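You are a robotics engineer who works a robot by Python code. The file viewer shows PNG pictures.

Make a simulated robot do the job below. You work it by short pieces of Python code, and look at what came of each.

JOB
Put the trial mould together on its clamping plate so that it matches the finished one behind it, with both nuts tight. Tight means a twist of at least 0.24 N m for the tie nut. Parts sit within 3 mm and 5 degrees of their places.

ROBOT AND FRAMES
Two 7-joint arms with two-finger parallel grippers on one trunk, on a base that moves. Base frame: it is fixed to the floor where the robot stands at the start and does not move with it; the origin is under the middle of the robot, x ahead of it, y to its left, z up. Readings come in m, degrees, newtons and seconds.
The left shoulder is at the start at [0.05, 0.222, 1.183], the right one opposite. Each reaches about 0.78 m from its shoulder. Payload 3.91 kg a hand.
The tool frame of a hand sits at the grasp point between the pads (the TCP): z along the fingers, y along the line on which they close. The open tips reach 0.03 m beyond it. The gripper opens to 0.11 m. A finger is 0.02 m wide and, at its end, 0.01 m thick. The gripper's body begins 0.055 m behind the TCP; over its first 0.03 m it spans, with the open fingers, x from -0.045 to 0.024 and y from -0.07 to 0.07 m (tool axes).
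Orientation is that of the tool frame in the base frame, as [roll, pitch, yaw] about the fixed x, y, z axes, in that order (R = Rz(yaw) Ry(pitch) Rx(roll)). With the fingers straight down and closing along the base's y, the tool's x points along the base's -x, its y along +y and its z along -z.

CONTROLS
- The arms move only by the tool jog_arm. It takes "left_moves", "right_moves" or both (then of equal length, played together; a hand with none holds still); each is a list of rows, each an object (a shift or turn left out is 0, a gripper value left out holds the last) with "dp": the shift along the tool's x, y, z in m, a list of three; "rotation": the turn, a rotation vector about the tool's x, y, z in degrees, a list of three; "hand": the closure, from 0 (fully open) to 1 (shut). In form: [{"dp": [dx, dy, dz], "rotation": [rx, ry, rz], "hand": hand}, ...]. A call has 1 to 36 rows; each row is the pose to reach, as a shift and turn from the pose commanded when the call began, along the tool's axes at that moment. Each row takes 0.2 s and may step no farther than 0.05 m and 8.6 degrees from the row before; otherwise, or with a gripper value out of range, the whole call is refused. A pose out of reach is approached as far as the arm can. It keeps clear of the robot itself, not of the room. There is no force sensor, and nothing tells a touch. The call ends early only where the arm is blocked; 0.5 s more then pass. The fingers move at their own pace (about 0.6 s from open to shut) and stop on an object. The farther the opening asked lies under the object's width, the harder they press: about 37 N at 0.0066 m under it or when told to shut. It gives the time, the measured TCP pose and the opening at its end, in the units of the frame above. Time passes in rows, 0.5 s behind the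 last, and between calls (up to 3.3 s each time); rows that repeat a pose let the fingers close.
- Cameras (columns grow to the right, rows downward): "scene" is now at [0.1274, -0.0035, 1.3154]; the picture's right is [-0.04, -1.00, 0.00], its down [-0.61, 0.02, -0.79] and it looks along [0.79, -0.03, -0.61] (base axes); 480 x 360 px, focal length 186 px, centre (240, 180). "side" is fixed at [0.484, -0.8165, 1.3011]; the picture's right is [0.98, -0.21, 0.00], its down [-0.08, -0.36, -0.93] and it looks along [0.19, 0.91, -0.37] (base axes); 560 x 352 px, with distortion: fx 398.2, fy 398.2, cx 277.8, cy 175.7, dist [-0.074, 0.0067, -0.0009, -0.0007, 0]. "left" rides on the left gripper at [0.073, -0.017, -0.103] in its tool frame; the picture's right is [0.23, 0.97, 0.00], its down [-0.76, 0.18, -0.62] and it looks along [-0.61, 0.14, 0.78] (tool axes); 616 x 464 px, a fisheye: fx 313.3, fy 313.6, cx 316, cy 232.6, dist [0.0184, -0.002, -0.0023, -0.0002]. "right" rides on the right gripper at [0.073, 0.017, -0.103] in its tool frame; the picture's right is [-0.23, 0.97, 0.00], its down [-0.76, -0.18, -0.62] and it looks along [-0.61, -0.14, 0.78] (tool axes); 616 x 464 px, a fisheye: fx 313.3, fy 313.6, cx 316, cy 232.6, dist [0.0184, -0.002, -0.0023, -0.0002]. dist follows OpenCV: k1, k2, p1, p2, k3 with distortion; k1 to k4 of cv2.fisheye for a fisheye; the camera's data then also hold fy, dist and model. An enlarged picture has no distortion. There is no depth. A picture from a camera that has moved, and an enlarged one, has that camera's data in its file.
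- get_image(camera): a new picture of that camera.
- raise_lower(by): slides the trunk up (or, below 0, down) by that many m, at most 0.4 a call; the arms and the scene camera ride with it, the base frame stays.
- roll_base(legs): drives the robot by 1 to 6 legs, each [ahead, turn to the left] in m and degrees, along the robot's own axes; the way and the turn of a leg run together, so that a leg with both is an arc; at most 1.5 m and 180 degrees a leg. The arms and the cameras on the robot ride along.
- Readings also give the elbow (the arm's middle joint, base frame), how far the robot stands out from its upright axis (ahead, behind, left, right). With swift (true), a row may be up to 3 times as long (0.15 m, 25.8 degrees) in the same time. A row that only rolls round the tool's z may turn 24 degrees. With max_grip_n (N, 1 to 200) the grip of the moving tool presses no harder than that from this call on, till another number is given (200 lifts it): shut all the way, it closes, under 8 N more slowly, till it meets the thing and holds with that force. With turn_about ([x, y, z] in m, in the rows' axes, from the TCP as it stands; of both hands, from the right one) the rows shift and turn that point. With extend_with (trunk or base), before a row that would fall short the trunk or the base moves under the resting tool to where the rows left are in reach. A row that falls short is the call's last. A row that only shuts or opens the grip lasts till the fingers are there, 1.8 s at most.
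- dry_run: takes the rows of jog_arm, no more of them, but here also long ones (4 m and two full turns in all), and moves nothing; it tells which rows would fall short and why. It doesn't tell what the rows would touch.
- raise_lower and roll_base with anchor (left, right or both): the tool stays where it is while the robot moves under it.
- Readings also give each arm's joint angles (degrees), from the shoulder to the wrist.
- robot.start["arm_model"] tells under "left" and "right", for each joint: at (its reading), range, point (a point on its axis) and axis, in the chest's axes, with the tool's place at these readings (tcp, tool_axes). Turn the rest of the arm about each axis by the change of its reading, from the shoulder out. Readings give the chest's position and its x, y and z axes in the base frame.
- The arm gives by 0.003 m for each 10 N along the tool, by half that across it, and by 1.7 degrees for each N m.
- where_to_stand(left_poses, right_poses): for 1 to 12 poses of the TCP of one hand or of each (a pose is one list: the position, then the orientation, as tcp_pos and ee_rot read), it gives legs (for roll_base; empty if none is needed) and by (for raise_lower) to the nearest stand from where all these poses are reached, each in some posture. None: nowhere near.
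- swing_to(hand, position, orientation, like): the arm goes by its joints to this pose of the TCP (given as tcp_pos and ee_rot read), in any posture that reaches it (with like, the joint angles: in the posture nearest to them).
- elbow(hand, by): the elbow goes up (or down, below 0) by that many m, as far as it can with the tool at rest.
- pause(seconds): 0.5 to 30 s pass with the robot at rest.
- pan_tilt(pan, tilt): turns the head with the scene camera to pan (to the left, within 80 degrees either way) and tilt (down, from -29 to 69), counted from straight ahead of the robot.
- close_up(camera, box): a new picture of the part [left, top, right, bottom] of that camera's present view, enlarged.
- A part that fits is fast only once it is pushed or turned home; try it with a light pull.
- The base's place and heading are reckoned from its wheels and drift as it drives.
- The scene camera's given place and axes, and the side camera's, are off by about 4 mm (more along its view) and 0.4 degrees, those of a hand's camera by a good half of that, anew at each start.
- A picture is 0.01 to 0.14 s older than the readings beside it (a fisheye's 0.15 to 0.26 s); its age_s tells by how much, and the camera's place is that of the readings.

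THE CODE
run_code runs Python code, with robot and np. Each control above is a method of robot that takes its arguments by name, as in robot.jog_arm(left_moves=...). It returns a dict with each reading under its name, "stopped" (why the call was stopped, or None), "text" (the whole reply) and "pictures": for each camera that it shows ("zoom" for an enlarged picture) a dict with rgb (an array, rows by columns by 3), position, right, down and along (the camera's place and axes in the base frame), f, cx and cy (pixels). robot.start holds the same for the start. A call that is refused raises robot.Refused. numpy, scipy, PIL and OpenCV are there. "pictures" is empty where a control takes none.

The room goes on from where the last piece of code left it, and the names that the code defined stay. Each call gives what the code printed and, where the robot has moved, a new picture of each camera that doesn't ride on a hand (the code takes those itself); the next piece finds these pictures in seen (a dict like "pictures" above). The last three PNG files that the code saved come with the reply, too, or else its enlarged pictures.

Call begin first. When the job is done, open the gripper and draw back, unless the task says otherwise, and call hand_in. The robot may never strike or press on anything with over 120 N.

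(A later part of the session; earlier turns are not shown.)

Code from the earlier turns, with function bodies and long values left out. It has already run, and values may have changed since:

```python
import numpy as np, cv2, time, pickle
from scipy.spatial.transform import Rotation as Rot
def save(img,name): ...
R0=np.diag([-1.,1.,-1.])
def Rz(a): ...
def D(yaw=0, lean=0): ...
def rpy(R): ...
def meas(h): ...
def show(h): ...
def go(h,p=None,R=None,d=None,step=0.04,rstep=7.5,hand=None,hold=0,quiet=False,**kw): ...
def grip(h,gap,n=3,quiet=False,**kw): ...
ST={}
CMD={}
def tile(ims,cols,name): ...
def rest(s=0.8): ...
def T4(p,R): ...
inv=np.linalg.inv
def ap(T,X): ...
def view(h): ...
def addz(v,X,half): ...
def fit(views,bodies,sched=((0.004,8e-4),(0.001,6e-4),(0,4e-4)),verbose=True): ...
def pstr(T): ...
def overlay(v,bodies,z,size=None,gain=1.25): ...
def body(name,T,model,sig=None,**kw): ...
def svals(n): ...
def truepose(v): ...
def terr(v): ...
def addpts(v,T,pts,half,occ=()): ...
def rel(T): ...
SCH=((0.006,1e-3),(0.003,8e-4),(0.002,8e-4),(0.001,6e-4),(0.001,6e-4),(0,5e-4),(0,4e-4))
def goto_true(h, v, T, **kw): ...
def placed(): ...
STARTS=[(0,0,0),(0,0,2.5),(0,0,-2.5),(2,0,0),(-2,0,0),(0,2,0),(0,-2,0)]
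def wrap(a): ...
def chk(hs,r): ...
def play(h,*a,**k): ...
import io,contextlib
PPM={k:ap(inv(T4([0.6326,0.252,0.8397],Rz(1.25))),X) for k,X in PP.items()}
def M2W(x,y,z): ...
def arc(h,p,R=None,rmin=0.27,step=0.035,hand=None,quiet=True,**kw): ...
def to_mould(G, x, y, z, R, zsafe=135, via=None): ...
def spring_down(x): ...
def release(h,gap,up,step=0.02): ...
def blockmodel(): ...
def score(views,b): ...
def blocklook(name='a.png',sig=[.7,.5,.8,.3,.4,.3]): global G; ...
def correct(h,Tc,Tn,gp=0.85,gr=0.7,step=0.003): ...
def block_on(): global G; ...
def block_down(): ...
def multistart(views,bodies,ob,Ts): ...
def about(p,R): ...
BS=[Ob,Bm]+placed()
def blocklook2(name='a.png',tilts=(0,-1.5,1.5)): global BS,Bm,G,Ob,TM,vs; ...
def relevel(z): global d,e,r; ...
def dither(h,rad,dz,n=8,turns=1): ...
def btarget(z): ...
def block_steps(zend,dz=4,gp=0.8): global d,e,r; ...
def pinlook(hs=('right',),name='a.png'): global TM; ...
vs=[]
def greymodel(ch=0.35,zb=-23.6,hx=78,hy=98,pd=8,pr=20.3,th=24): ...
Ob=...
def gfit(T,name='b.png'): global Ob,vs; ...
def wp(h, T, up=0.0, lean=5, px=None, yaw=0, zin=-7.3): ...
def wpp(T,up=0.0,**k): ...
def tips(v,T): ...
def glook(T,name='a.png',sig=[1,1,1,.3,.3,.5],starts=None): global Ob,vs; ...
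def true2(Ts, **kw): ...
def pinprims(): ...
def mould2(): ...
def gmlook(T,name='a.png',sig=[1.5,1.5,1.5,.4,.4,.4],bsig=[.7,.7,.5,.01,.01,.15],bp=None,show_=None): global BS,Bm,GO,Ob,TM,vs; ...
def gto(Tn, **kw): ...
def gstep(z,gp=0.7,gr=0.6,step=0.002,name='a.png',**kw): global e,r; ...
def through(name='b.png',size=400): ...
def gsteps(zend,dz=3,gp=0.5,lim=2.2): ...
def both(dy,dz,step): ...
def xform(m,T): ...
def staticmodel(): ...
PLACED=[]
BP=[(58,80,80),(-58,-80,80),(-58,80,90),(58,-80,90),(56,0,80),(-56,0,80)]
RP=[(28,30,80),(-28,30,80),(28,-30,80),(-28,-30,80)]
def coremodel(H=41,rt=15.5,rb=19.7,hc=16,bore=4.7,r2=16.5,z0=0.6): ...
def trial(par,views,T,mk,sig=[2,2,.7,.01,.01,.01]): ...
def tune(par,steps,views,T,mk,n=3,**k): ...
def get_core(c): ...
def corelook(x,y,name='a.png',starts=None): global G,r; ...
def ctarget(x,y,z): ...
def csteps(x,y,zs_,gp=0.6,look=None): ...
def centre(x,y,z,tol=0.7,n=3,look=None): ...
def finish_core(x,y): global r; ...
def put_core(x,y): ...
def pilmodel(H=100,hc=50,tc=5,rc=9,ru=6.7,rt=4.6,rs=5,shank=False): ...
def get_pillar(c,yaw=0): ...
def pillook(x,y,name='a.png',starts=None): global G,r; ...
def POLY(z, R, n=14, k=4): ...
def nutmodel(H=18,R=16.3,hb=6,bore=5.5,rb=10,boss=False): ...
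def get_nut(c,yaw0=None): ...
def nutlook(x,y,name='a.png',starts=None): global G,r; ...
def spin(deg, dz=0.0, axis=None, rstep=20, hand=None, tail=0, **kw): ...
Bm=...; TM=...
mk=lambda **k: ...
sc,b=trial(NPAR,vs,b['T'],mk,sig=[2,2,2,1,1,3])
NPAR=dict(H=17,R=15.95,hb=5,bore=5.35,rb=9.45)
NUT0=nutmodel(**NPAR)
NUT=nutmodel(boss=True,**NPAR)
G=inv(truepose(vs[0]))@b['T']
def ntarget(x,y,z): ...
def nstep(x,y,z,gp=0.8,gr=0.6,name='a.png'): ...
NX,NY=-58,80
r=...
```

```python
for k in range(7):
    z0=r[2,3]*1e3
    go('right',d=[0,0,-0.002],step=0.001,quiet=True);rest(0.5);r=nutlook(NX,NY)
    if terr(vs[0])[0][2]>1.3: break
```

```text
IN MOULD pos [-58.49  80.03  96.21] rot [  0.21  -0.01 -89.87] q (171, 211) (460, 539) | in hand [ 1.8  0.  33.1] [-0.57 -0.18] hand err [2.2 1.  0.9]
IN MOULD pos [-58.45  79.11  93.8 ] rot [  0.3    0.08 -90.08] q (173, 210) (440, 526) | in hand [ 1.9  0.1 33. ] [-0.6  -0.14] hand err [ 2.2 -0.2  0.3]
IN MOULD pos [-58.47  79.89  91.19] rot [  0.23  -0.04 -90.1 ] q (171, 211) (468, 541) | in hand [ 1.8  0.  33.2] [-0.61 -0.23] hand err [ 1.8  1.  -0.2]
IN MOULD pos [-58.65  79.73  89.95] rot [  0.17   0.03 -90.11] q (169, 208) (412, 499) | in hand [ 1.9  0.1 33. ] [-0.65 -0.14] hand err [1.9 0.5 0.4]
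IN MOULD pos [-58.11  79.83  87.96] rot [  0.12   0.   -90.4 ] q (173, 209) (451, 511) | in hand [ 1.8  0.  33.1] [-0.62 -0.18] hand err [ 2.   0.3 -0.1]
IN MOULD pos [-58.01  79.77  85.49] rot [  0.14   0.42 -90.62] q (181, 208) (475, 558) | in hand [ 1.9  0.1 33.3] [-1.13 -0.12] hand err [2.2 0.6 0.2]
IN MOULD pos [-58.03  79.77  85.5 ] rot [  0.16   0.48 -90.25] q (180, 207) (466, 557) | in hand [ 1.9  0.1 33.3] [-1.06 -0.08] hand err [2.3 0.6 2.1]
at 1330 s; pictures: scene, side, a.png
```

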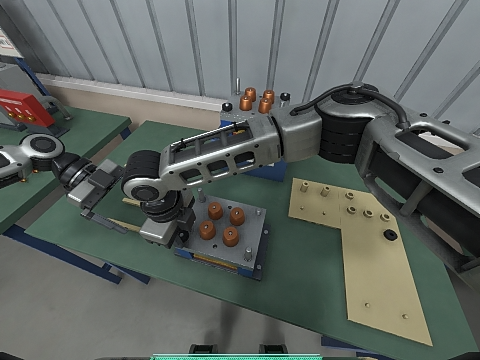

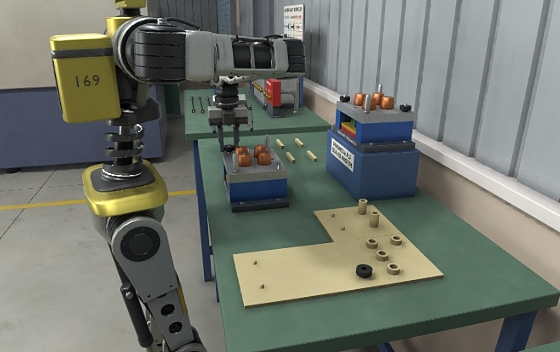

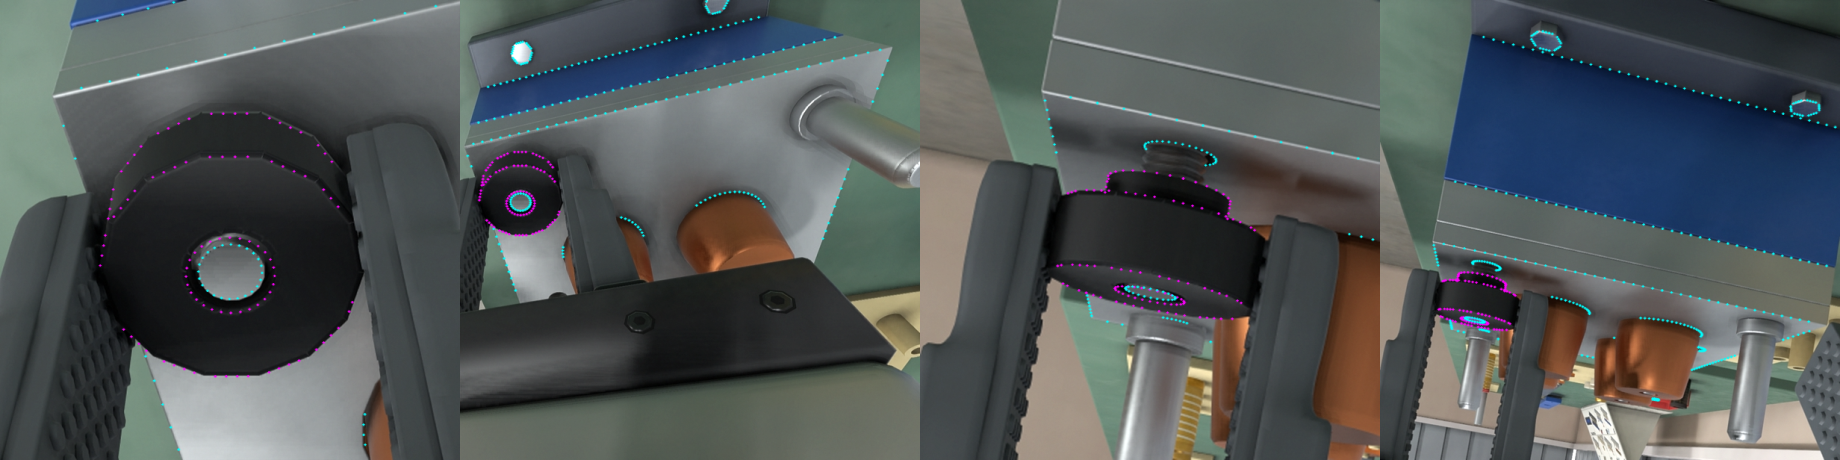

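```python
def naxis(): return (T4(*CMD['right'])@G)[:3,3]
def twist(): return terr(vs[0])[1][2]
for k in range(2):
    spin(-154.3,dz=-0.0003,axis=naxis(),rstep=18);rest(0.6);r=nutlook(NX,NY);print('twist',twist(),'q7',ST['right_joint angles'][6],'gap',ST['right_finger_gap'])
```

```text
IN MOULD pos [-57.87  80.24  84.83] rot [ -0.12  -0.16 115.17] q (150, 194) (351, 401) | in hand [ 2.   0.1 33. ] [-1.05 -0.49] hand err [2.4 1.1 1.8]
twist -0.13 q7 1.2 gap 0.0314
IN MOULD pos [-57.9   79.75  83.86] rot [  0.2    1.15 -39.51] q (140, 167) (466, 511) | in hand [ 2.1  0.1 32.9] [-1.96 -0.19] hand err [2.5 0.8 0.9]
twist -0.36 q7 153.3 gap 0.0314
at 1336 s; pictures: scene, side, a.png
```

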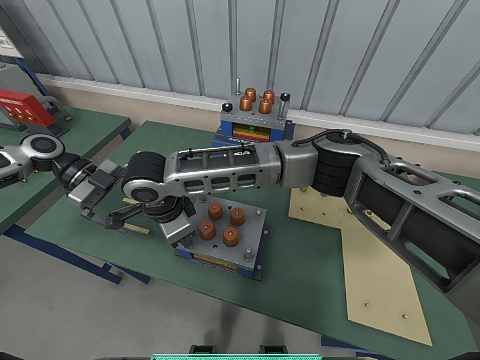

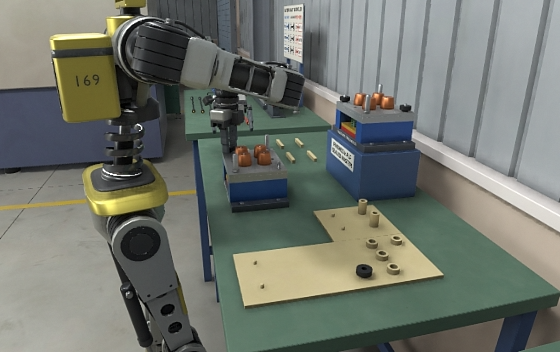

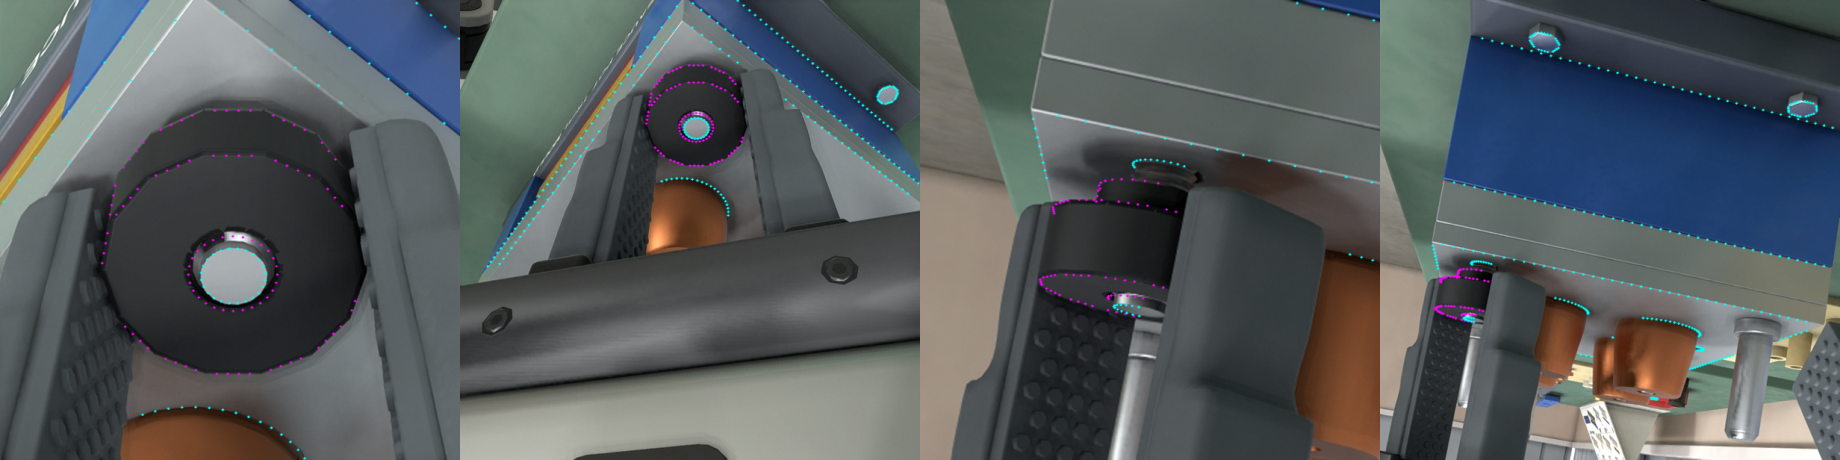

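```python
def nutfix(z,yaw,name='a.png',ysig=4):
    # the nut on its rod: only height and angle are free
    global vs,Ob,Bm,TM,BS,NZ,NYAW
    T=T4(M2W(NX,NY,z),Rz(yaw));Ob=body('part',T,(NUT[0][1:],NUT[1]),[.15,.15,1.0,.1,.1,ysig]);Bm=body('base',TM,staticmodel(),[.7,.7,.5,.01,.01,.15]);BS=[Ob,Bm]+placed();vs=[]
    for h in('right','left'):
        v=view(h);addz(v,ap(T,[0,0,0.008]),0.028);addpts(v,TM,RP+BP,0.022,[Ob]);addz(v,ap(TM,[0,0,0.04]),0.11);vs.append(v)
    with contextlib.redirect_stdout(io.StringIO()):
        fit(vs,BS[1:]+[dict(Ob,prims=[],sig=None,grow=0.002)],SCH[1:-2]);Ob['T']=T4(ap(Bm['T'],np.array([NX,NY,z])*1e-3),Rz(yaw))
        for v in vs: v['Tinit']=v['T'].copy()
        fit(vs,BS,((0.001,6e-4),(0.0006,5e-4),(0,4e-4),(0,4e-4)))
    TM=Bm['T'];r=inv(TM)@Ob['T'];NZ=r[2,3]*1e3;NYAW=rpy(Ob['T'][:3,:3])[2];Tp=truepose(vs[0]);Gn=inv(Tp)@Ob['T']
    print('nut z %.2f yaw %.2f'%(NZ,NYAW),Ob['q'],'| hand yaw %.2f cmd %.2f twist %.2f'%(hyaw(Tp),hyaw(vs[0]['cmd']),twist()),'in hand',np.round(Gn[:3,3]*1e3,1),'lag',terr(vs[0])[0],'q7',ST['right_joint angles'][6],'gap',ST['right_finger_gap'])
    if name: tile([overlay(v,BS,v['zs'][0],460,gain=1.9) for v in vs],2,name)
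    return Gn
def hyaw(T): return rpy(T[:3,:3]@R0.T)[2]
FL=360/14
def regrip(nflat=12,zt=36,force=15):
    global G
    grip('right',0.037,n=2,quiet=True);grip('right',0.042,n=1,quiet=True)
    spin(nflat*FL,rstep=22);rest(0.5)
    nutfix(NZ,NYAW+nflat*FL,None)
    # hand onto the nut's axis, square to its flats
    y=NYAW+FL*np.round(wrap(hyaw(truepose(vs[0]))-NYAW)/FL)
    goto_true('right',vs[0],T4(M2W(NX,NY,NZ+zt),D(y)),step=0.002,quiet=True)
    grip('right',0,n=2,quiet=True,max_grip_n=force);rest(0.5);G=nutfix(NZ,y,None)
def turn(deg,pitch=1.5,rstep=18,name='a.png',ysig=4):
    global G
    dz=pitch*deg/360
    spin(-deg,dz=-dz*1e-3,axis=naxis(),rstep=rstep);rest(0.6);G=nutfix(NZ-dz,NYAW-deg,name,ysig)
G=nutfix(84.1,rpy(Ob['T'][:3,:3])[2],None)
regrip()
go('right',d=[0,0,0.002],step=0.001,quiet=True);rest(0.5);nutfix(NZ,NYAW,None);go('right',d=[0,0,-0.002],step=0.001,quiet=True)
turn(12*FL)
```

```text
nut z 84.04 yaw -37.91 (117, 128) | hand yaw -37.60 cmd -37.26 twist -0.34 in hand [ 2.   0.1 32.9] lag [2.4 1.3 1.1] q7 153.3 gap 0.0314
nut z 84.26 yaw -90.20 (181, 195) | hand yaw -88.78 cmd -88.69 twist -0.09 in hand [ 1.8 -1.  31.5] lag [ 2.3  0.7 -0.2] q7 -153.3 gap 0.0424
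nut z 84.18 yaw -89.69 (137, 142) | hand yaw -90.06 cmd -90.11 twist 0.05 in hand [-1.2  0.1 35.8] lag [ 2.4  1.7 -0.8] q7 -152.1 gap 0.0309
nut z 84.09 yaw -89.80 (137, 142) | hand yaw -90.05 cmd -90.11 twist 0.06 in hand [-1.3  0.  35.9] lag [ 2.8  1.3 -2.7] q7 -152.0 gap 0.0309
nut z 82.74 yaw -32.01 (107, 109) | hand yaw -38.82 cmd -38.68 twist -0.14 in hand [-2.3  0.1 36. ] lag [ 1.8  2.5 -0.4] q7 154.9 gap 0.0301
at 1354 s; pictures: scene, side, a.png
```

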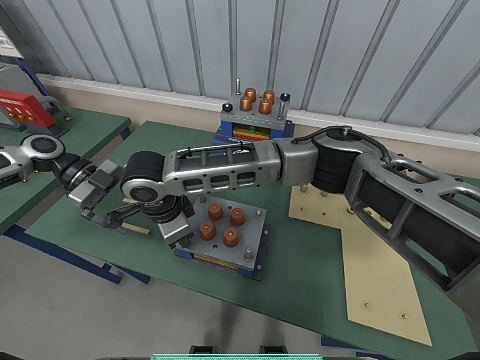

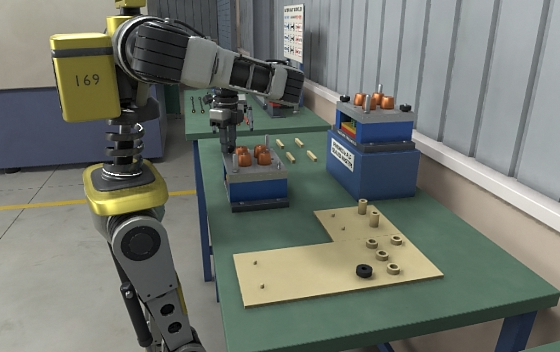

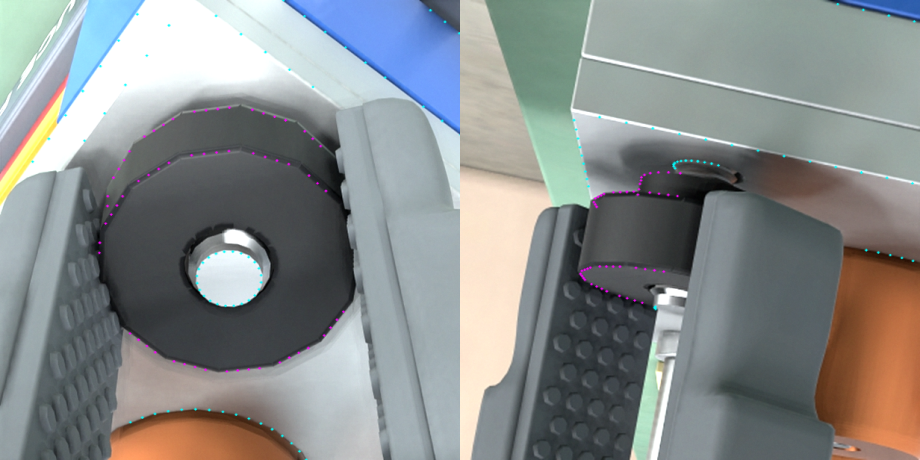

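```python
regrip();turn(12*FL,pitch=1.6,ysig=8)
regrip()
for k in range(6):
    y0=NYAW;turn(2*FL,pitch=1.6,rstep=12,ysig=8)
    if twist()>0.45 or NZ<80.35: break
```

```text
nut z 82.95 yaw -82.83 (175, 196) | hand yaw -90.21 cmd -90.11 twist -0.10 in hand [-0.3  1.6 36.8] lag [1.8 1.1 0.4] q7 -151.3 gap 0.042
nut z 82.79 yaw -82.47 (136, 144) | hand yaw -82.80 cmd -82.73 twist -0.07 in hand [-0.2  0.  35.6] lag [ 1.9  1.  -0.1] q7 -159.2 gap 0.0308
nut z 81.45 yaw -31.38 (105, 110) | hand yaw -31.26 cmd -31.30 twist 0.04 in hand [-0.2  0.1 35.4] lag [ 1.7  1.3 -0.4] q7 147.3 gap 0.0307
nut z 81.55 yaw -83.31 (173, 189) | hand yaw -82.84 cmd -82.73 twist -0.11 in hand [ 0.7 -0.5 36.7] lag [2.6 0.4 1.1] q7 -159.1 gap 0.0417
nut z 81.50 yaw -83.20 (135, 140) | hand yaw -83.34 cmd -83.20 twist -0.15 in hand [-0.9 -0.  35.2] lag [2.6 0.9 0.2] q7 -158.6 gap 0.0312
nut z 81.51 yaw -134.67 (116, 121) | hand yaw -134.49 cmd -134.62 twist 0.13 in hand [-0.3  0.2 34.4] lag [ 1.9  0.7 -0.4] q7 -107.0 gap 0.0312
nut z 81.18 yaw 174.02 (86, 89) | hand yaw 173.76 cmd 173.95 twist -0.19 in hand [-0.4  0.2 34.7] lag [1.6 0.6 0.1] q7 -55.6 gap 0.0312
nut z 81.01 yaw 122.68 (119, 127) | hand yaw 122.29 cmd 122.52 twist -0.23 in hand [-0.2  0.3 34.3] lag [ 1.6  0.6 -0.3] q7 -4.5 gap 0.0312
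nut z 80.83 yaw 71.67 (128, 143) | hand yaw 71.11 cmd 71.09 twist 0.02 in hand [-0.7  0.2 34.7] lag [1.3 0.3 0.3] q7 46.4 gap 0.0312
nut z 80.70 yaw 20.66 (91, 102) | hand yaw 19.65 cmd 19.66 twist -0.01 in hand [-0.2  0.3 34.4] lag [ 2.1  0.2 -0.1] q7 97.2 gap 0.0312
nut z 80.19 yaw -30.83 (110, 115) | hand yaw -31.68 cmd -31.77 twist 0.09 in hand [-0.8  0.1 35. ] lag [2.  0.6 0.1] q7 147.6 gap 0.0312
at 1392 s; pictures: scene, side, a.png
```

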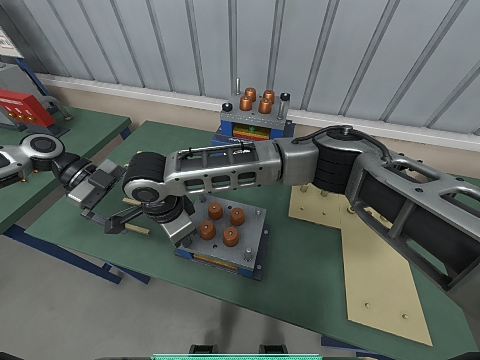

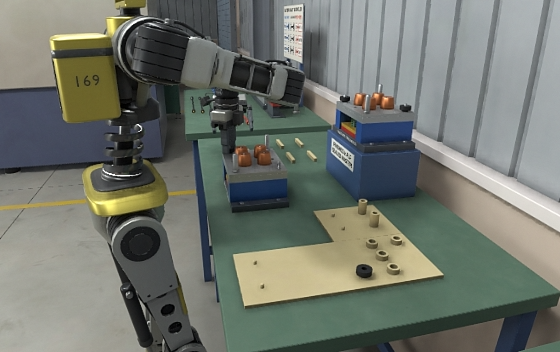

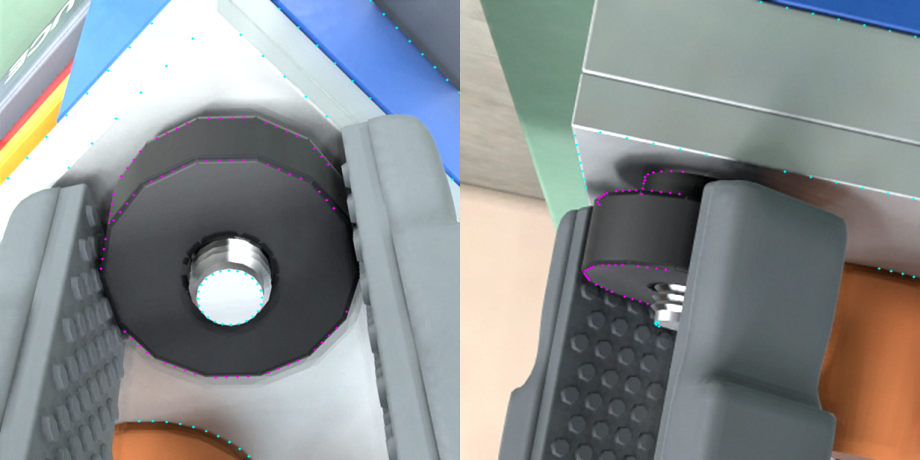

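```python
regrip(nflat=11,force=22);t0=twist()
for k in range(16):
    turn(7,pitch=1.5,rstep=4,ysig=4)
    if twist()>0.55 or abs(wrap(NYAW-hyaw(truepose(vs[0]))))>3.5: break
```

```text
nut z 80.28 yaw -107.94 (173, 189) | hand yaw -108.78 cmd -108.91 twist 0.13 in hand [-0.2  0.6 34.3] lag [ 2.3  0.9 -0.7] q7 -133.0 gap 0.0425
nut z 80.20 yaw -106.86 (123, 132) | hand yaw -108.28 cmd -108.07 twist -0.21 in hand [-0.4  0.1 35.5] lag [ 2.2  1.  -1. ] q7 -133.5 gap 0.0305
nut z 80.24 yaw -114.33 (121, 126) | hand yaw -115.17 cmd -115.07 twist -0.10 in hand [-0.4  0.1 35.5] lag [ 2.2  1.2 -0.7] q7 -126.8 gap 0.0305
nut z 80.26 yaw -121.10 (108, 119) | hand yaw -122.19 cmd -122.07 twist -0.13 in hand [-0.5  0.1 35.6] lag [ 2.3  1.4 -0.4] q7 -119.8 gap 0.0304
nut z 80.28 yaw -129.13 (96, 114) | hand yaw -128.91 cmd -129.07 twist 0.16 in hand [-0.3  0.2 35.3] lag [ 1.9  1.3 -0.5] q7 -113.1 gap 0.0304
nut z 80.27 yaw -135.31 (102, 112) | hand yaw -136.05 cmd -136.07 twist 0.02 in hand [ 0.   0.2 35. ] lag [ 1.7  1.4 -0.7] q7 -106.0 gap 0.0304
nut z 80.31 yaw -141.62 (104, 110) | hand yaw -143.12 cmd -143.07 twist -0.05 in hand [ 0.   0.2 35. ] lag [ 1.7  1.1 -0.7] q7 -98.6 gap 0.0304
nut z 80.26 yaw -144.16 (113, 114) | hand yaw -150.19 cmd -150.07 twist -0.12 in hand [-0.2  0.2 35.8] lag [ 1.5  0.8 -0.1] q7 -91.6 gap 0.0303
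at 1411 s; pictures: scene, side, a.png
```

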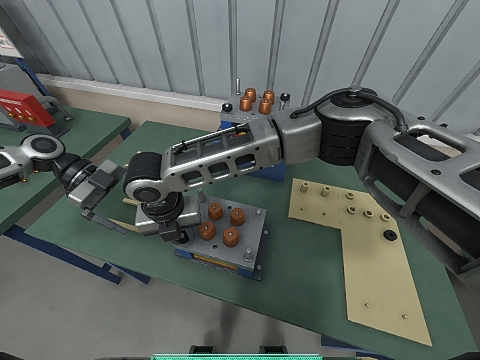

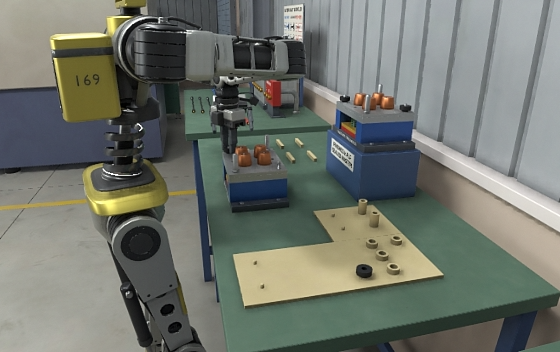

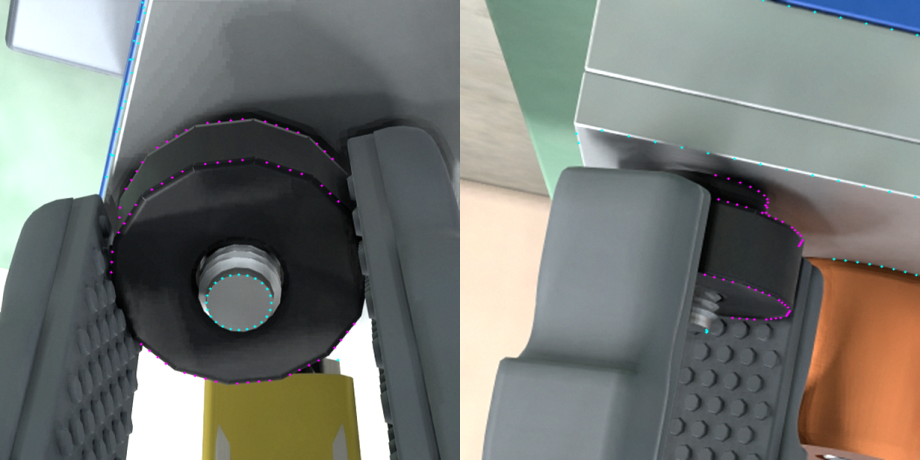

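```python
grip('right',0,n=3,max_grip_n=200);rest(0.5);G=nutfix(NZ,NYAW,None)
def rtw(): return Rot.from_matrix(meas('right')[1]@CMD['right'][1].T).as_rotvec(degrees=True)[2]
for k in range(4):
    spin(-5,axis=naxis(),rstep=5);a=rtw();rest(0.6);b_=rtw();G=nutfix(NZ,NYAW-2,'a.png',4);print('   read twist at end %.2f, later %.2f'%(a,b_))
```

```text
right t=1411 pos [0.5508 0.3257 0.9559] meas-cmd mm [ 1.4 -0.5 -0.2] rot [-0.21 -0.11 -0.33] gap 0.0298 q [84.7, -11.1, -103.9, 88.8, 84.9, -77.0, -91.6] stopped None
nut z 80.21 yaw -143.61 (105, 110) | hand yaw -150.19 cmd -150.07 twist -0.12 in hand [-0.2  0.2 35.9] lag [ 1.6  0.6 -0.1] q7 -91.6 gap 0.0298
nut z 80.22 yaw -147.76 (101, 107) | hand yaw -154.84 cmd -155.07 twist 0.22 in hand [-0.3  0.2 36. ] lag [1.7 0.8 0.1] q7 -86.9 gap 0.0298
   read twist at end 0.27, later 0.17
nut z 80.25 yaw -153.23 (94, 103) | hand yaw -160.11 cmd -160.07 twist -0.04 in hand [-0.3  0.2 36. ] lag [1.8 0.7 0. ] q7 -81.6 gap 0.0298
   read twist at end -0.13, later -0.13
nut z 80.26 yaw -158.52 (90, 97) | hand yaw -164.85 cmd -165.07 twist 0.21 in hand [-0.3  0.2 36. ] lag [ 1.7  0.7 -0. ] q7 -77.0 gap 0.0298
   read twist at end 0.27, later 0.17
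nut z 80.23 yaw -163.63 (83, 86) | hand yaw -169.94 cmd -170.07 twist 0.13 in hand [-0.2  0.2 36. ] lag [ 1.7  0.7 -0.1] q7 -71.9 gap 0.0298
   read twist at end 0.07, later 0.07
at 1416 s; pictures: scene, side, a.png
```

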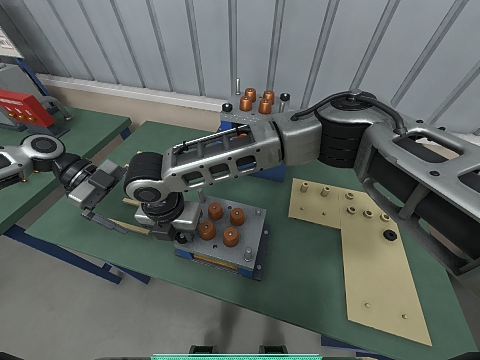

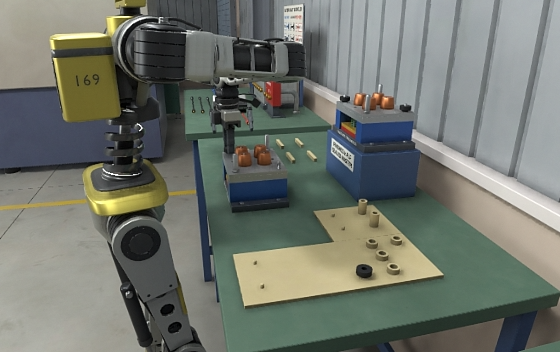

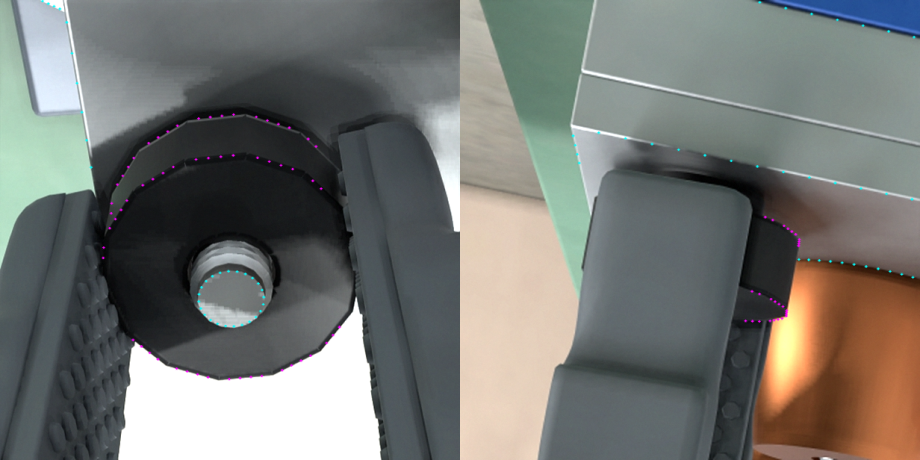

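```python
def tighten(n,step=6,stop=1.0):
    global G
    for k in range(n):
        y0=NYAW;spin(-step,axis=naxis(),rstep=6);a=rtw();rest(0.5);G=nutfix(NZ,NYAW-step*0.6,'a.png',4);adv=wrap(y0-NYAW);print('   adv %.1f read twist %.2f'%(adv,a))
        if twist()>stop or adv<step*0.3 or ST['right_joint angles'][6]>155: break
tighten(14)
```

```text
nut z 80.23 yaw -169.36 (69, 81) | hand yaw -175.87 cmd -176.07 twist 0.19 in hand [-0.3  0.2 36.1] lag [1.7 0.8 0.1] q7 -66.0 gap 0.0298
   adv 5.7 read twist 0.17
nut z 80.14 yaw -175.32 (80, 94) | hand yaw 178.15 cmd 177.93 twist 0.22 in hand [-0.3  0.2 36. ] lag [ 1.6  0.8 -0.2] q7 -60.0 gap 0.0298
   adv 6.0 read twist 0.17
nut z 79.99 yaw 178.46 (76, 84) | hand yaw 171.87 cmd 171.93 twist -0.07 in hand [-0.3  0.2 36. ] lag [ 1.7  0.9 -0.3] q7 -53.7 gap 0.0298
   adv 6.2 read twist -0.03
nut z 79.98 yaw 172.76 (81, 94) | hand yaw 165.92 cmd 165.93 twist -0.01 in hand [-0.3  0.2 36.1] lag [ 1.7  0.8 -0.2] q7 -47.8 gap 0.0298
   adv 5.7 read twist -0.03
nut z 79.99 yaw 166.66 (84, 98) | hand yaw 159.95 cmd 159.93 twist 0.01 in hand [-0.3  0.2 36.1] lag [ 1.6  0.9 -0.4] q7 -41.9 gap 0.0298
   adv 6.1 read twist -0.03
nut z 80.03 yaw 160.67 (91, 105) | hand yaw 153.97 cmd 153.93 twist 0.03 in hand [-0.5  0.  36.2] lag [ 1.6  0.5 -0.4] q7 -35.9 gap 0.0298
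   adv 6.0 read twist 0.07
nut z 79.88 yaw 154.47 (96, 108) | hand yaw 148.06 cmd 147.93 twist 0.13 in hand [-0.3  0.2 36. ] lag [ 1.5  0.6 -0.3] q7 -30.0 gap 0.0298
   adv 6.2 read twist 0.07
nut z 79.91 yaw 148.05 (103, 111) | hand yaw 142.08 cmd 141.93 twist 0.15 in hand [-0.3  0.1 36. ] lag [ 1.6  0.7 -0.6] q7 -23.9 gap 0.0298
   adv 6.4 read twist 0.17
nut z 79.93 yaw 143.51 (97, 117) | hand yaw 136.02 cmd 135.93 twist 0.08 in hand [-0.3  0.1 36.1] lag [ 1.7  0.6 -0.4] q7 -17.9 gap 0.0298
   adv 4.5 read twist 0.17
nut z 79.85 yaw 136.56 (109, 119) | hand yaw 129.95 cmd 129.93 twist 0.01 in hand [-0.2  0.2 35.9] lag [ 1.6  0.7 -0.7] q7 -12.0 gap 0.0298
   adv 7.0 read twist -0.03
nut z 79.89 yaw 131.09 (111, 124) | hand yaw 123.93 cmd 123.93 twist -0.00 in hand [-0.5  0.  36.1] lag [ 1.7  0.3 -0.3] q7 -5.9 gap 0.0298
   adv 5.5 read twist -0.03
nut z 79.92 yaw 125.15 (109, 126) | hand yaw 117.91 cmd 117.93 twist -0.02 in hand [-0.4  0.  36.1] lag [ 1.5  0.2 -0.4] q7 0.0 gap 0.0298
   adv 5.9 read twist -0.13
nut z 79.86 yaw 119.90 (107, 126) | hand yaw 112.09 cmd 111.93 twist 0.16 in hand [-0.4  0.  36. ] lag [ 1.6  0.3 -0.4] q7 5.9 gap 0.0298
   adv 5.2 read twist 0.07
nut z 79.75 yaw 113.53 (108, 126) | hand yaw 106.11 cmd 105.93 twist 0.18 in hand [-0.3  0.2 35.9] lag [ 1.3  0.5 -0.8] q7 11.8 gap 0.0298
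   adv 6.4 read twist 0.07
at 1430 s; pictures: scene, side, a.png
```

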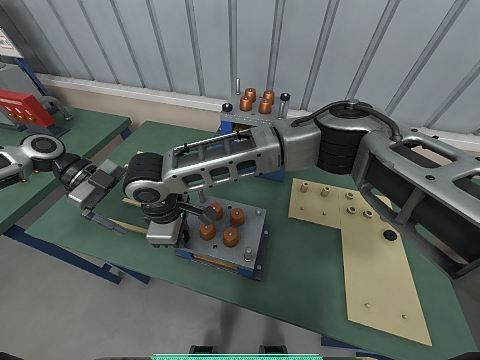

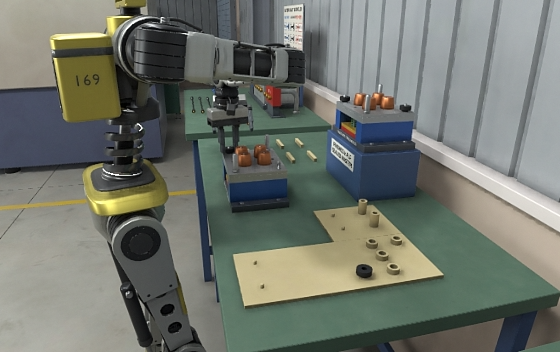

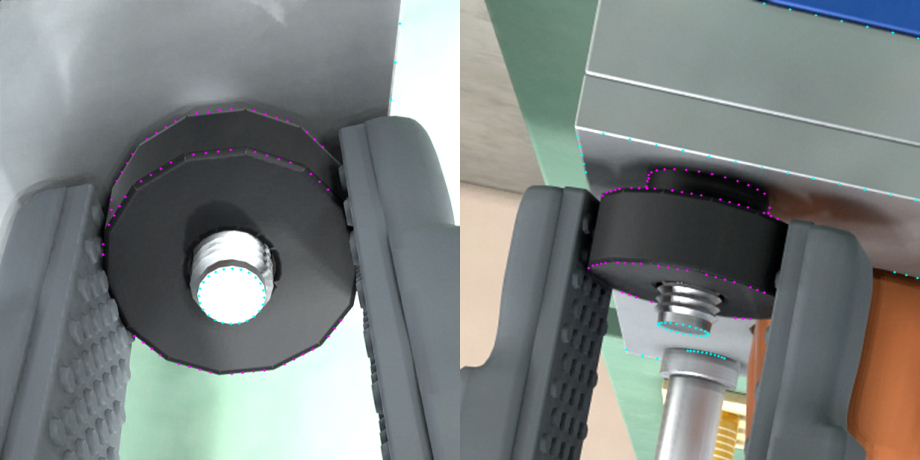

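```python
def gaplook(name='b.png'):
    v=view('left');z=addz(v,M2W(NX,NY+5,83),0.014);save(np.clip((z['rgb']/255.)**0.6*255,0,255).astype(np.uint8),name)
gaplook('b.png')
tighten(12,step=8,stop=0.7)
gaplook('c.png')
```

```text
nut z 79.67 yaw 104.52 (102, 115) | hand yaw 97.64 cmd 97.93 twist -0.29 in hand [-0.3  0.2 35.9] lag [ 1.8  0.5 -0.8] q7 20.3 gap 0.0298
   adv 9.0 read twist -0.33
nut z 79.77 yaw 96.58 (108, 131) | hand yaw 89.83 cmd 89.93 twist -0.10 in hand [-0.7  0.2 36.4] lag [ 1.6  0.1 -0.5] q7 28.1 gap 0.0298
   adv 7.9 read twist -0.23
nut z 79.66 yaw 90.02 (106, 115) | hand yaw 82.15 cmd 81.93 twist 0.22 in hand [-0.5  0.3 36. ] lag [ 2.   0.2 -0.7] q7 35.7 gap 0.0298
   adv 6.6 read twist 0.17
nut z 79.66 yaw 78.33 (101, 111) | hand yaw 73.81 cmd 73.93 twist -0.12 in hand [-0.4  0.3 36. ] lag [ 2.1 -0.1 -0.9] q7 44.1 gap 0.0298
   adv 11.7 read twist -0.23
nut z 79.70 yaw 73.34 (103, 113) | hand yaw 65.85 cmd 65.93 twist -0.09 in hand [-0.6  0.3 36.3] lag [ 2.1  0.1 -0.5] q7 52.1 gap 0.0298
   adv 5.0 read twist -0.13
nut z 79.58 yaw 65.38 (97, 110) | hand yaw 58.08 cmd 57.93 twist 0.15 in hand [-0.2  0.3 36. ] lag [ 2.2  0.4 -0.8] q7 59.7 gap 0.0298
   adv 8.0 read twist 0.17
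nut z 79.57 yaw 56.88 (102, 108) | hand yaw 50.00 cmd 49.93 twist 0.07 in hand [-0.2  0.3 35.8] lag [ 2.4  0.3 -1. ] q7 67.6 gap 0.0298
   adv 8.5 read twist 0.07
nut z 79.56 yaw 48.47 (97, 105) | hand yaw 41.81 cmd 41.93 twist -0.13 in hand [-0.2  0.4 35.9] lag [ 2.5  0.5 -0.9] q7 75.6 gap 0.0298
   adv 8.4 read twist -0.13
nut z 79.55 yaw 40.78 (95, 102) | hand yaw 34.08 cmd 33.93 twist 0.14 in hand [-0.2  0.4 35.9] lag [ 2.8  0.5 -0.9] q7 83.2 gap 0.0298
   adv 7.7 read twist 0.17
nut z 79.52 yaw 33.94 (88, 99) | hand yaw 25.99 cmd 25.93 twist 0.06 in hand [-0.2  0.4 36. ] lag [ 2.9  0.8 -0.8] q7 91.1 gap 0.0298
   adv 6.8 read twist -0.03
nut z 79.58 yaw 27.69 (81, 93) | hand yaw 18.15 cmd 17.93 twist 0.22 in hand [-0.2  0.3 35.8] lag [ 2.9  0.9 -1.1] q7 98.8 gap 0.0298
   adv 6.2 read twist 0.17
nut z 79.54 yaw 18.28 (77, 85) | hand yaw 10.48 cmd 9.93 twist 0.55 in hand [-0.4  0.2 36.1] lag [ 2.6  0.6 -0.7] q7 106.4 gap 0.0298
   adv 9.4 read twist 0.57
at 1449 s; pictures: scene, side, b.png, a.png, c.png
```

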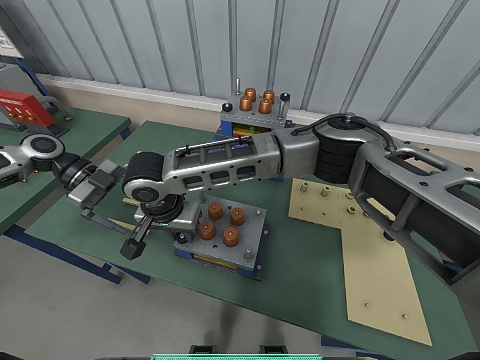

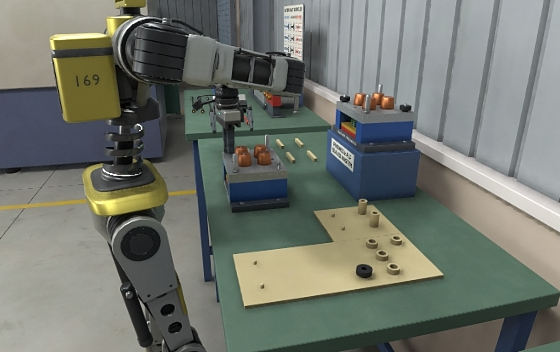

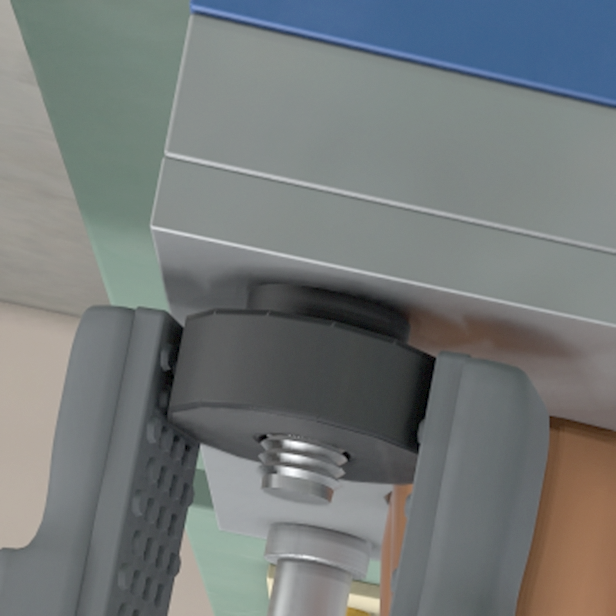

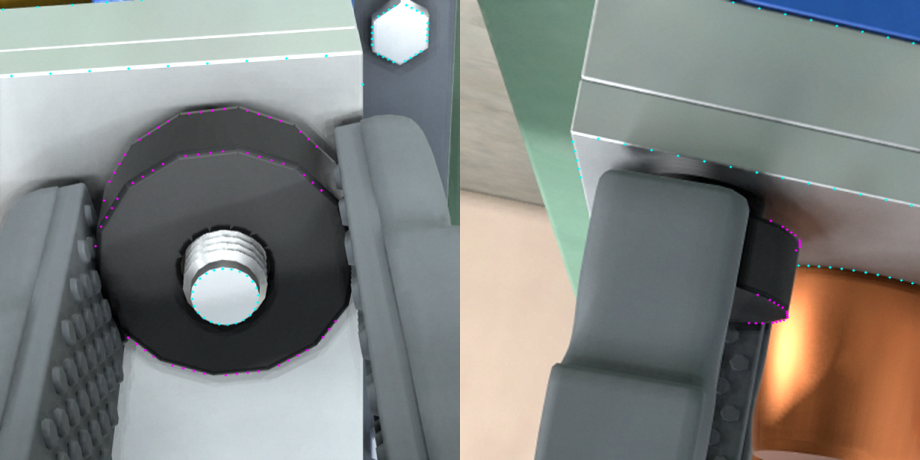

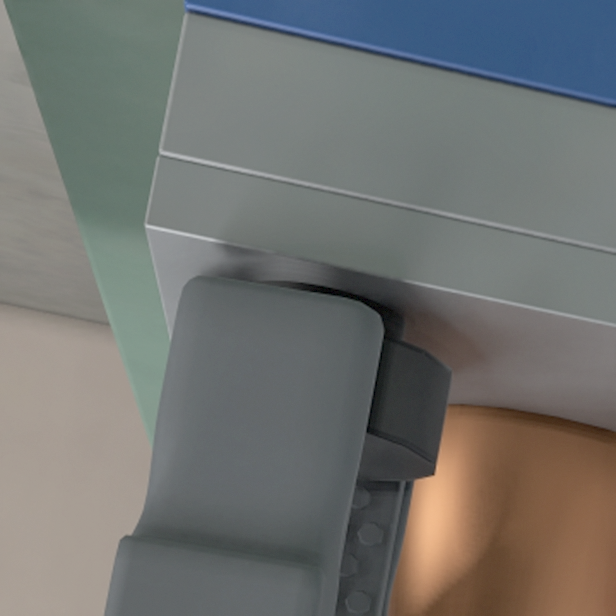

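```python
for k in range(8):
    y0=NYAW;spin(-3,axis=naxis(),rstep=3);a=rtw();rest(0.5);G=nutfix(NZ,NYAW-2,'a.png',3);print('   adv %.1f read twist %.2f'%(wrap(y0-NYAW),a))
    if twist()>0.95: break
```

```text
nut z 79.57 yaw 15.69 (70, 82) | hand yaw 7.29 cmd 6.93 twist 0.35 in hand [-0.3  0.2 36.1] lag [ 2.6  0.4 -0.7] q7 109.5 gap 0.0295
   adv 2.6 read twist 0.37
nut z 79.59 yaw 14.46 (66, 79) | hand yaw 4.53 cmd 3.93 twist 0.60 in hand [-0.3  0.2 36. ] lag [ 2.8  0.8 -0.5] q7 112.2 gap 0.0295
   adv 1.2 read twist 0.67
nut z 79.53 yaw 9.47 (79, 91) | hand yaw 1.45 cmd 0.93 twist 0.52 in hand [-0.3  0.3 36.1] lag [ 2.3  0.7 -0.4] q7 115.5 gap 0.0296
   adv 5.0 read twist 0.67
nut z 79.53 yaw 6.11 (80, 94) | hand yaw -1.73 cmd -2.07 twist 0.33 in hand [-0.1  0.2 36. ] lag [ 2.7  0.7 -0.9] q7 118.4 gap 0.0296
   adv 3.4 read twist 0.57
nut z 79.33 yaw 3.65 (76, 87) | hand yaw -4.43 cmd -5.07 twist 0.64 in hand [-0.4  0.2 36.2] lag [ 2.6  0.6 -0.9] q7 121.0 gap 0.0296
   adv 2.5 read twist 0.77
nut z 79.31 yaw 0.29 (80, 83) | hand yaw -7.54 cmd -8.07 twist 0.53 in hand [-0.4  0.2 36.2] lag [ 2.5  0.6 -0.7] q7 124.0 gap 0.0296
   adv 3.4 read twist 0.67
nut z 79.30 yaw -2.51 (82, 85) | hand yaw -10.60 cmd -11.07 twist 0.46 in hand [-0.4  0.2 36.2] lag [ 2.5  0.8 -1. ] q7 127.0 gap 0.0296
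   adv 2.8 read twist 0.77
nut z 79.26 yaw -5.54 (86, 88) | hand yaw -13.60 cmd -14.07 twist 0.47 in hand [-0.3  0.1 36.2] lag [ 2.4  0.7 -0.9] q7 130.0 gap 0.0296
   adv 3.0 read twist 0.67
at 1457 s; pictures: scene, side, a.png
```

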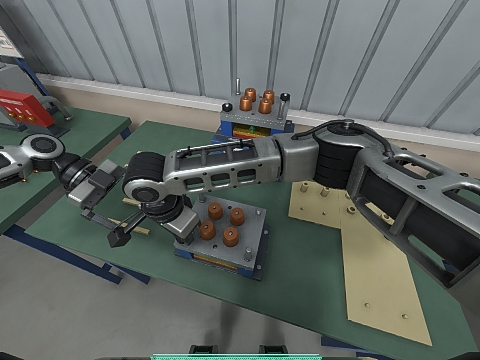

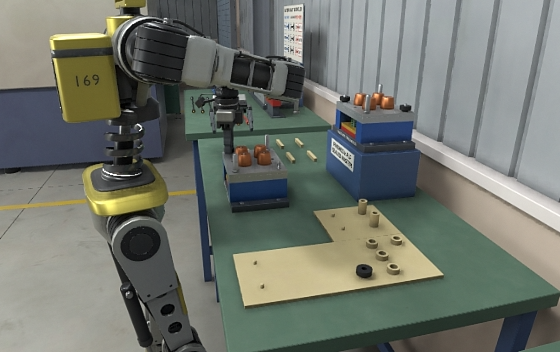

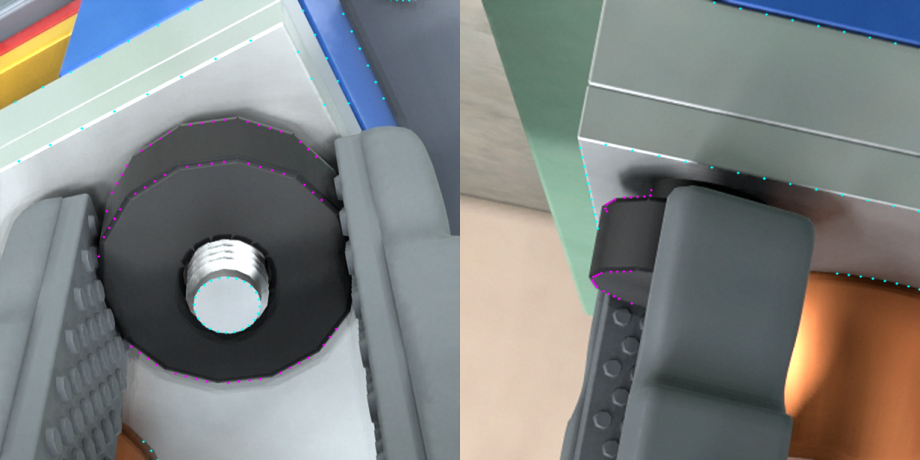

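```python
tw=[]
for k in range(8):
    y0=NYAW;spin(-3,axis=naxis(),rstep=3);a=rtw();rest(0.5);G=nutfix(NZ,NYAW-2.5,'a.png',3);print('   adv %.1f read twist %.2f'%(wrap(y0-NYAW),a));tw.append(twist())
    if np.mean(tw[-2:])>0.9: break
```

```text
nut z 79.24 yaw -9.49 (83, 89) | hand yaw -16.52 cmd -17.07 twist 0.55 in hand [-0.4  0.1 36.3] lag [ 2.5  0.7 -0.9] q7 132.9 gap 0.0296
   adv 4.0 read twist 0.77
nut z 79.20 yaw -10.98 (84, 94) | hand yaw -19.50 cmd -20.07 twist 0.57 in hand [-0.4  0.1 36.4] lag [ 2.3  0.9 -0.7] q7 135.8 gap 0.0296
   adv 1.5 read twist 0.87
nut z 79.27 yaw -13.69 (91, 95) | hand yaw -22.38 cmd -23.07 twist 0.68 in hand [-0.3  0.1 36.3] lag [ 2.5  0.8 -0.8] q7 139.0 gap 0.0296
   adv 2.7 read twist 0.97
nut z 79.26 yaw -17.48 (94, 96) | hand yaw -25.62 cmd -26.07 twist 0.45 in hand [-0.4  0.1 36.3] lag [ 2.5  0.9 -0.6] q7 142.1 gap 0.0296
   adv 3.8 read twist 0.57
nut z 79.32 yaw -20.18 (95, 98) | hand yaw -28.40 cmd -29.07 twist 0.67 in hand [-0.2  0.2 36.2] lag [ 2.6  0.8 -0.7] q7 144.8 gap 0.0296
   adv 2.7 read twist 0.67
nut z 79.24 yaw -22.79 (98, 98) | hand yaw -31.62 cmd -32.07 twist 0.45 in hand [-0.5  0.  36.6] lag [ 2.5  0.9 -0.4] q7 147.9 gap 0.0296
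   adv 2.6 read twist 0.67
nut z 79.26 yaw -25.50 (101, 101) | hand yaw -34.19 cmd -35.07 twist 0.88 in hand [-0.6  0.1 36.6] lag [ 2.4  1.1 -0.4] q7 150.5 gap 0.0296
   adv 2.7 read twist 1.07
nut z 79.28 yaw -28.29 (98, 100) | hand yaw -37.24 cmd -38.07 twist 0.82 in hand [-0.5  0.1 36.6] lag [ 2.5  0.8 -0.2] q7 153.5 gap 0.0296
   adv 2.8 read twist 1.17
at 1464 s; pictures: scene, side, a.png
```

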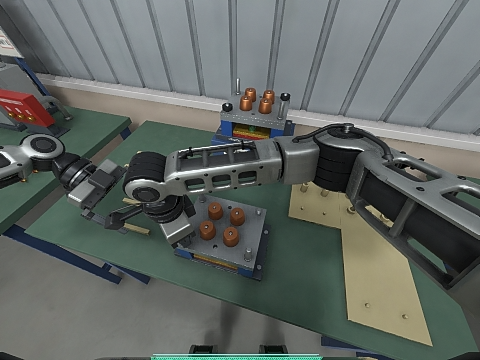

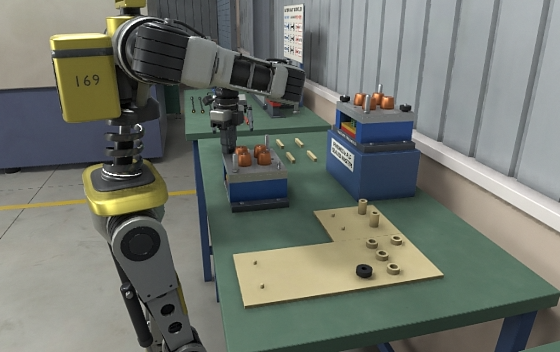

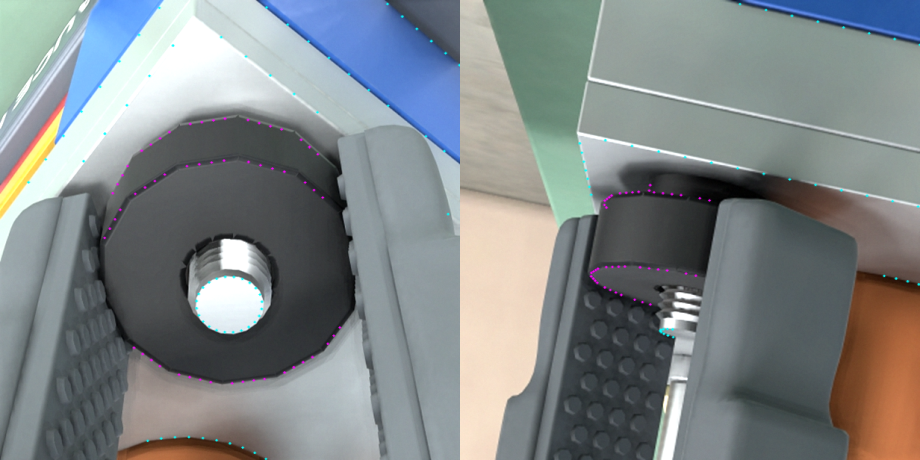

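```python
grip('right',0.037,n=2,quiet=True);grip('right',0.042,n=1,quiet=True);rest(0.5);print('read twist',rtw());nutfix(NZ,NYAW,None)
N1=(NZ,NYAW);PLACED.append(('nut',T4(np.array([NX,NY,NZ])*1e-3,np.eye(3)),NUT0))
go('right',d=[0,0,0.085],step=0.02,quiet=True);spin(38)
c=ap(TM,PPM['nut2'])
arc('right',M2W(100,-250,190),TM[:3,:3]@D(0));arc('right',[c[0],c[1],0.96],TM[:3,:3]@D(0))
G=get_nut(c)
go('left',M2W(30,175,150),TM[:3,:3]@D(-90,42),step=0.025,quiet=True)
NX,NY=58,-80
to_mould(G,NX,NY,111,TM[:3,:3]@D(0),zsafe=150);show('right')
r=nutlook(NX,NY,starts=STARTS)
```

```text
read twist 0.1659146462253654
nut z 79.33 yaw -28.53 (116, 130) | hand yaw -37.82 cmd -38.07 twist 0.24 in hand [-0.1  1.2 37. ] lag [ 1.9 -0.4  0.1] q7 154.2 gap 0.0418
found pos [ 761.73 -210.69  826.29] rot [-0.08 -0.05  8.04] (105, 112) moved [-1.4  1.9  0.3] hand err [ 0.5  1.  -0.6]
right t=1482 pos [ 0.7624 -0.2119  0.862 ] meas-cmd mm [ 1.1 -0.1 -1.1] rot [-0.19 -0.45 -0.1 ] gap 0.0312 q [63.7, 79.9, -97.2, 97.6, 79.6, -57.7, 30.2] stopped None
right t=1494 pos [0.6725 0.1689 0.9862] meas-cmd mm [ 1.5 -0.5 -1.5] rot [ 0.27 -0.04  0.17] gap 0.0312 q [77.5, 26.5, -88.7, 109.9, 77.9, -89.6, 98.8] stopped None
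IN MOULD pos [ 60.28 -79.81 111.44] rot [ 0.38 -0.31  0.4 ] q (113, 116) (484, 538) | in hand [-0.3  0.3 36.3] [ 0.47 -0.32] hand err [ 1.6 -0.4 -0.3]
at 1494 s; pictures: scene, side, b.png, a.png
```

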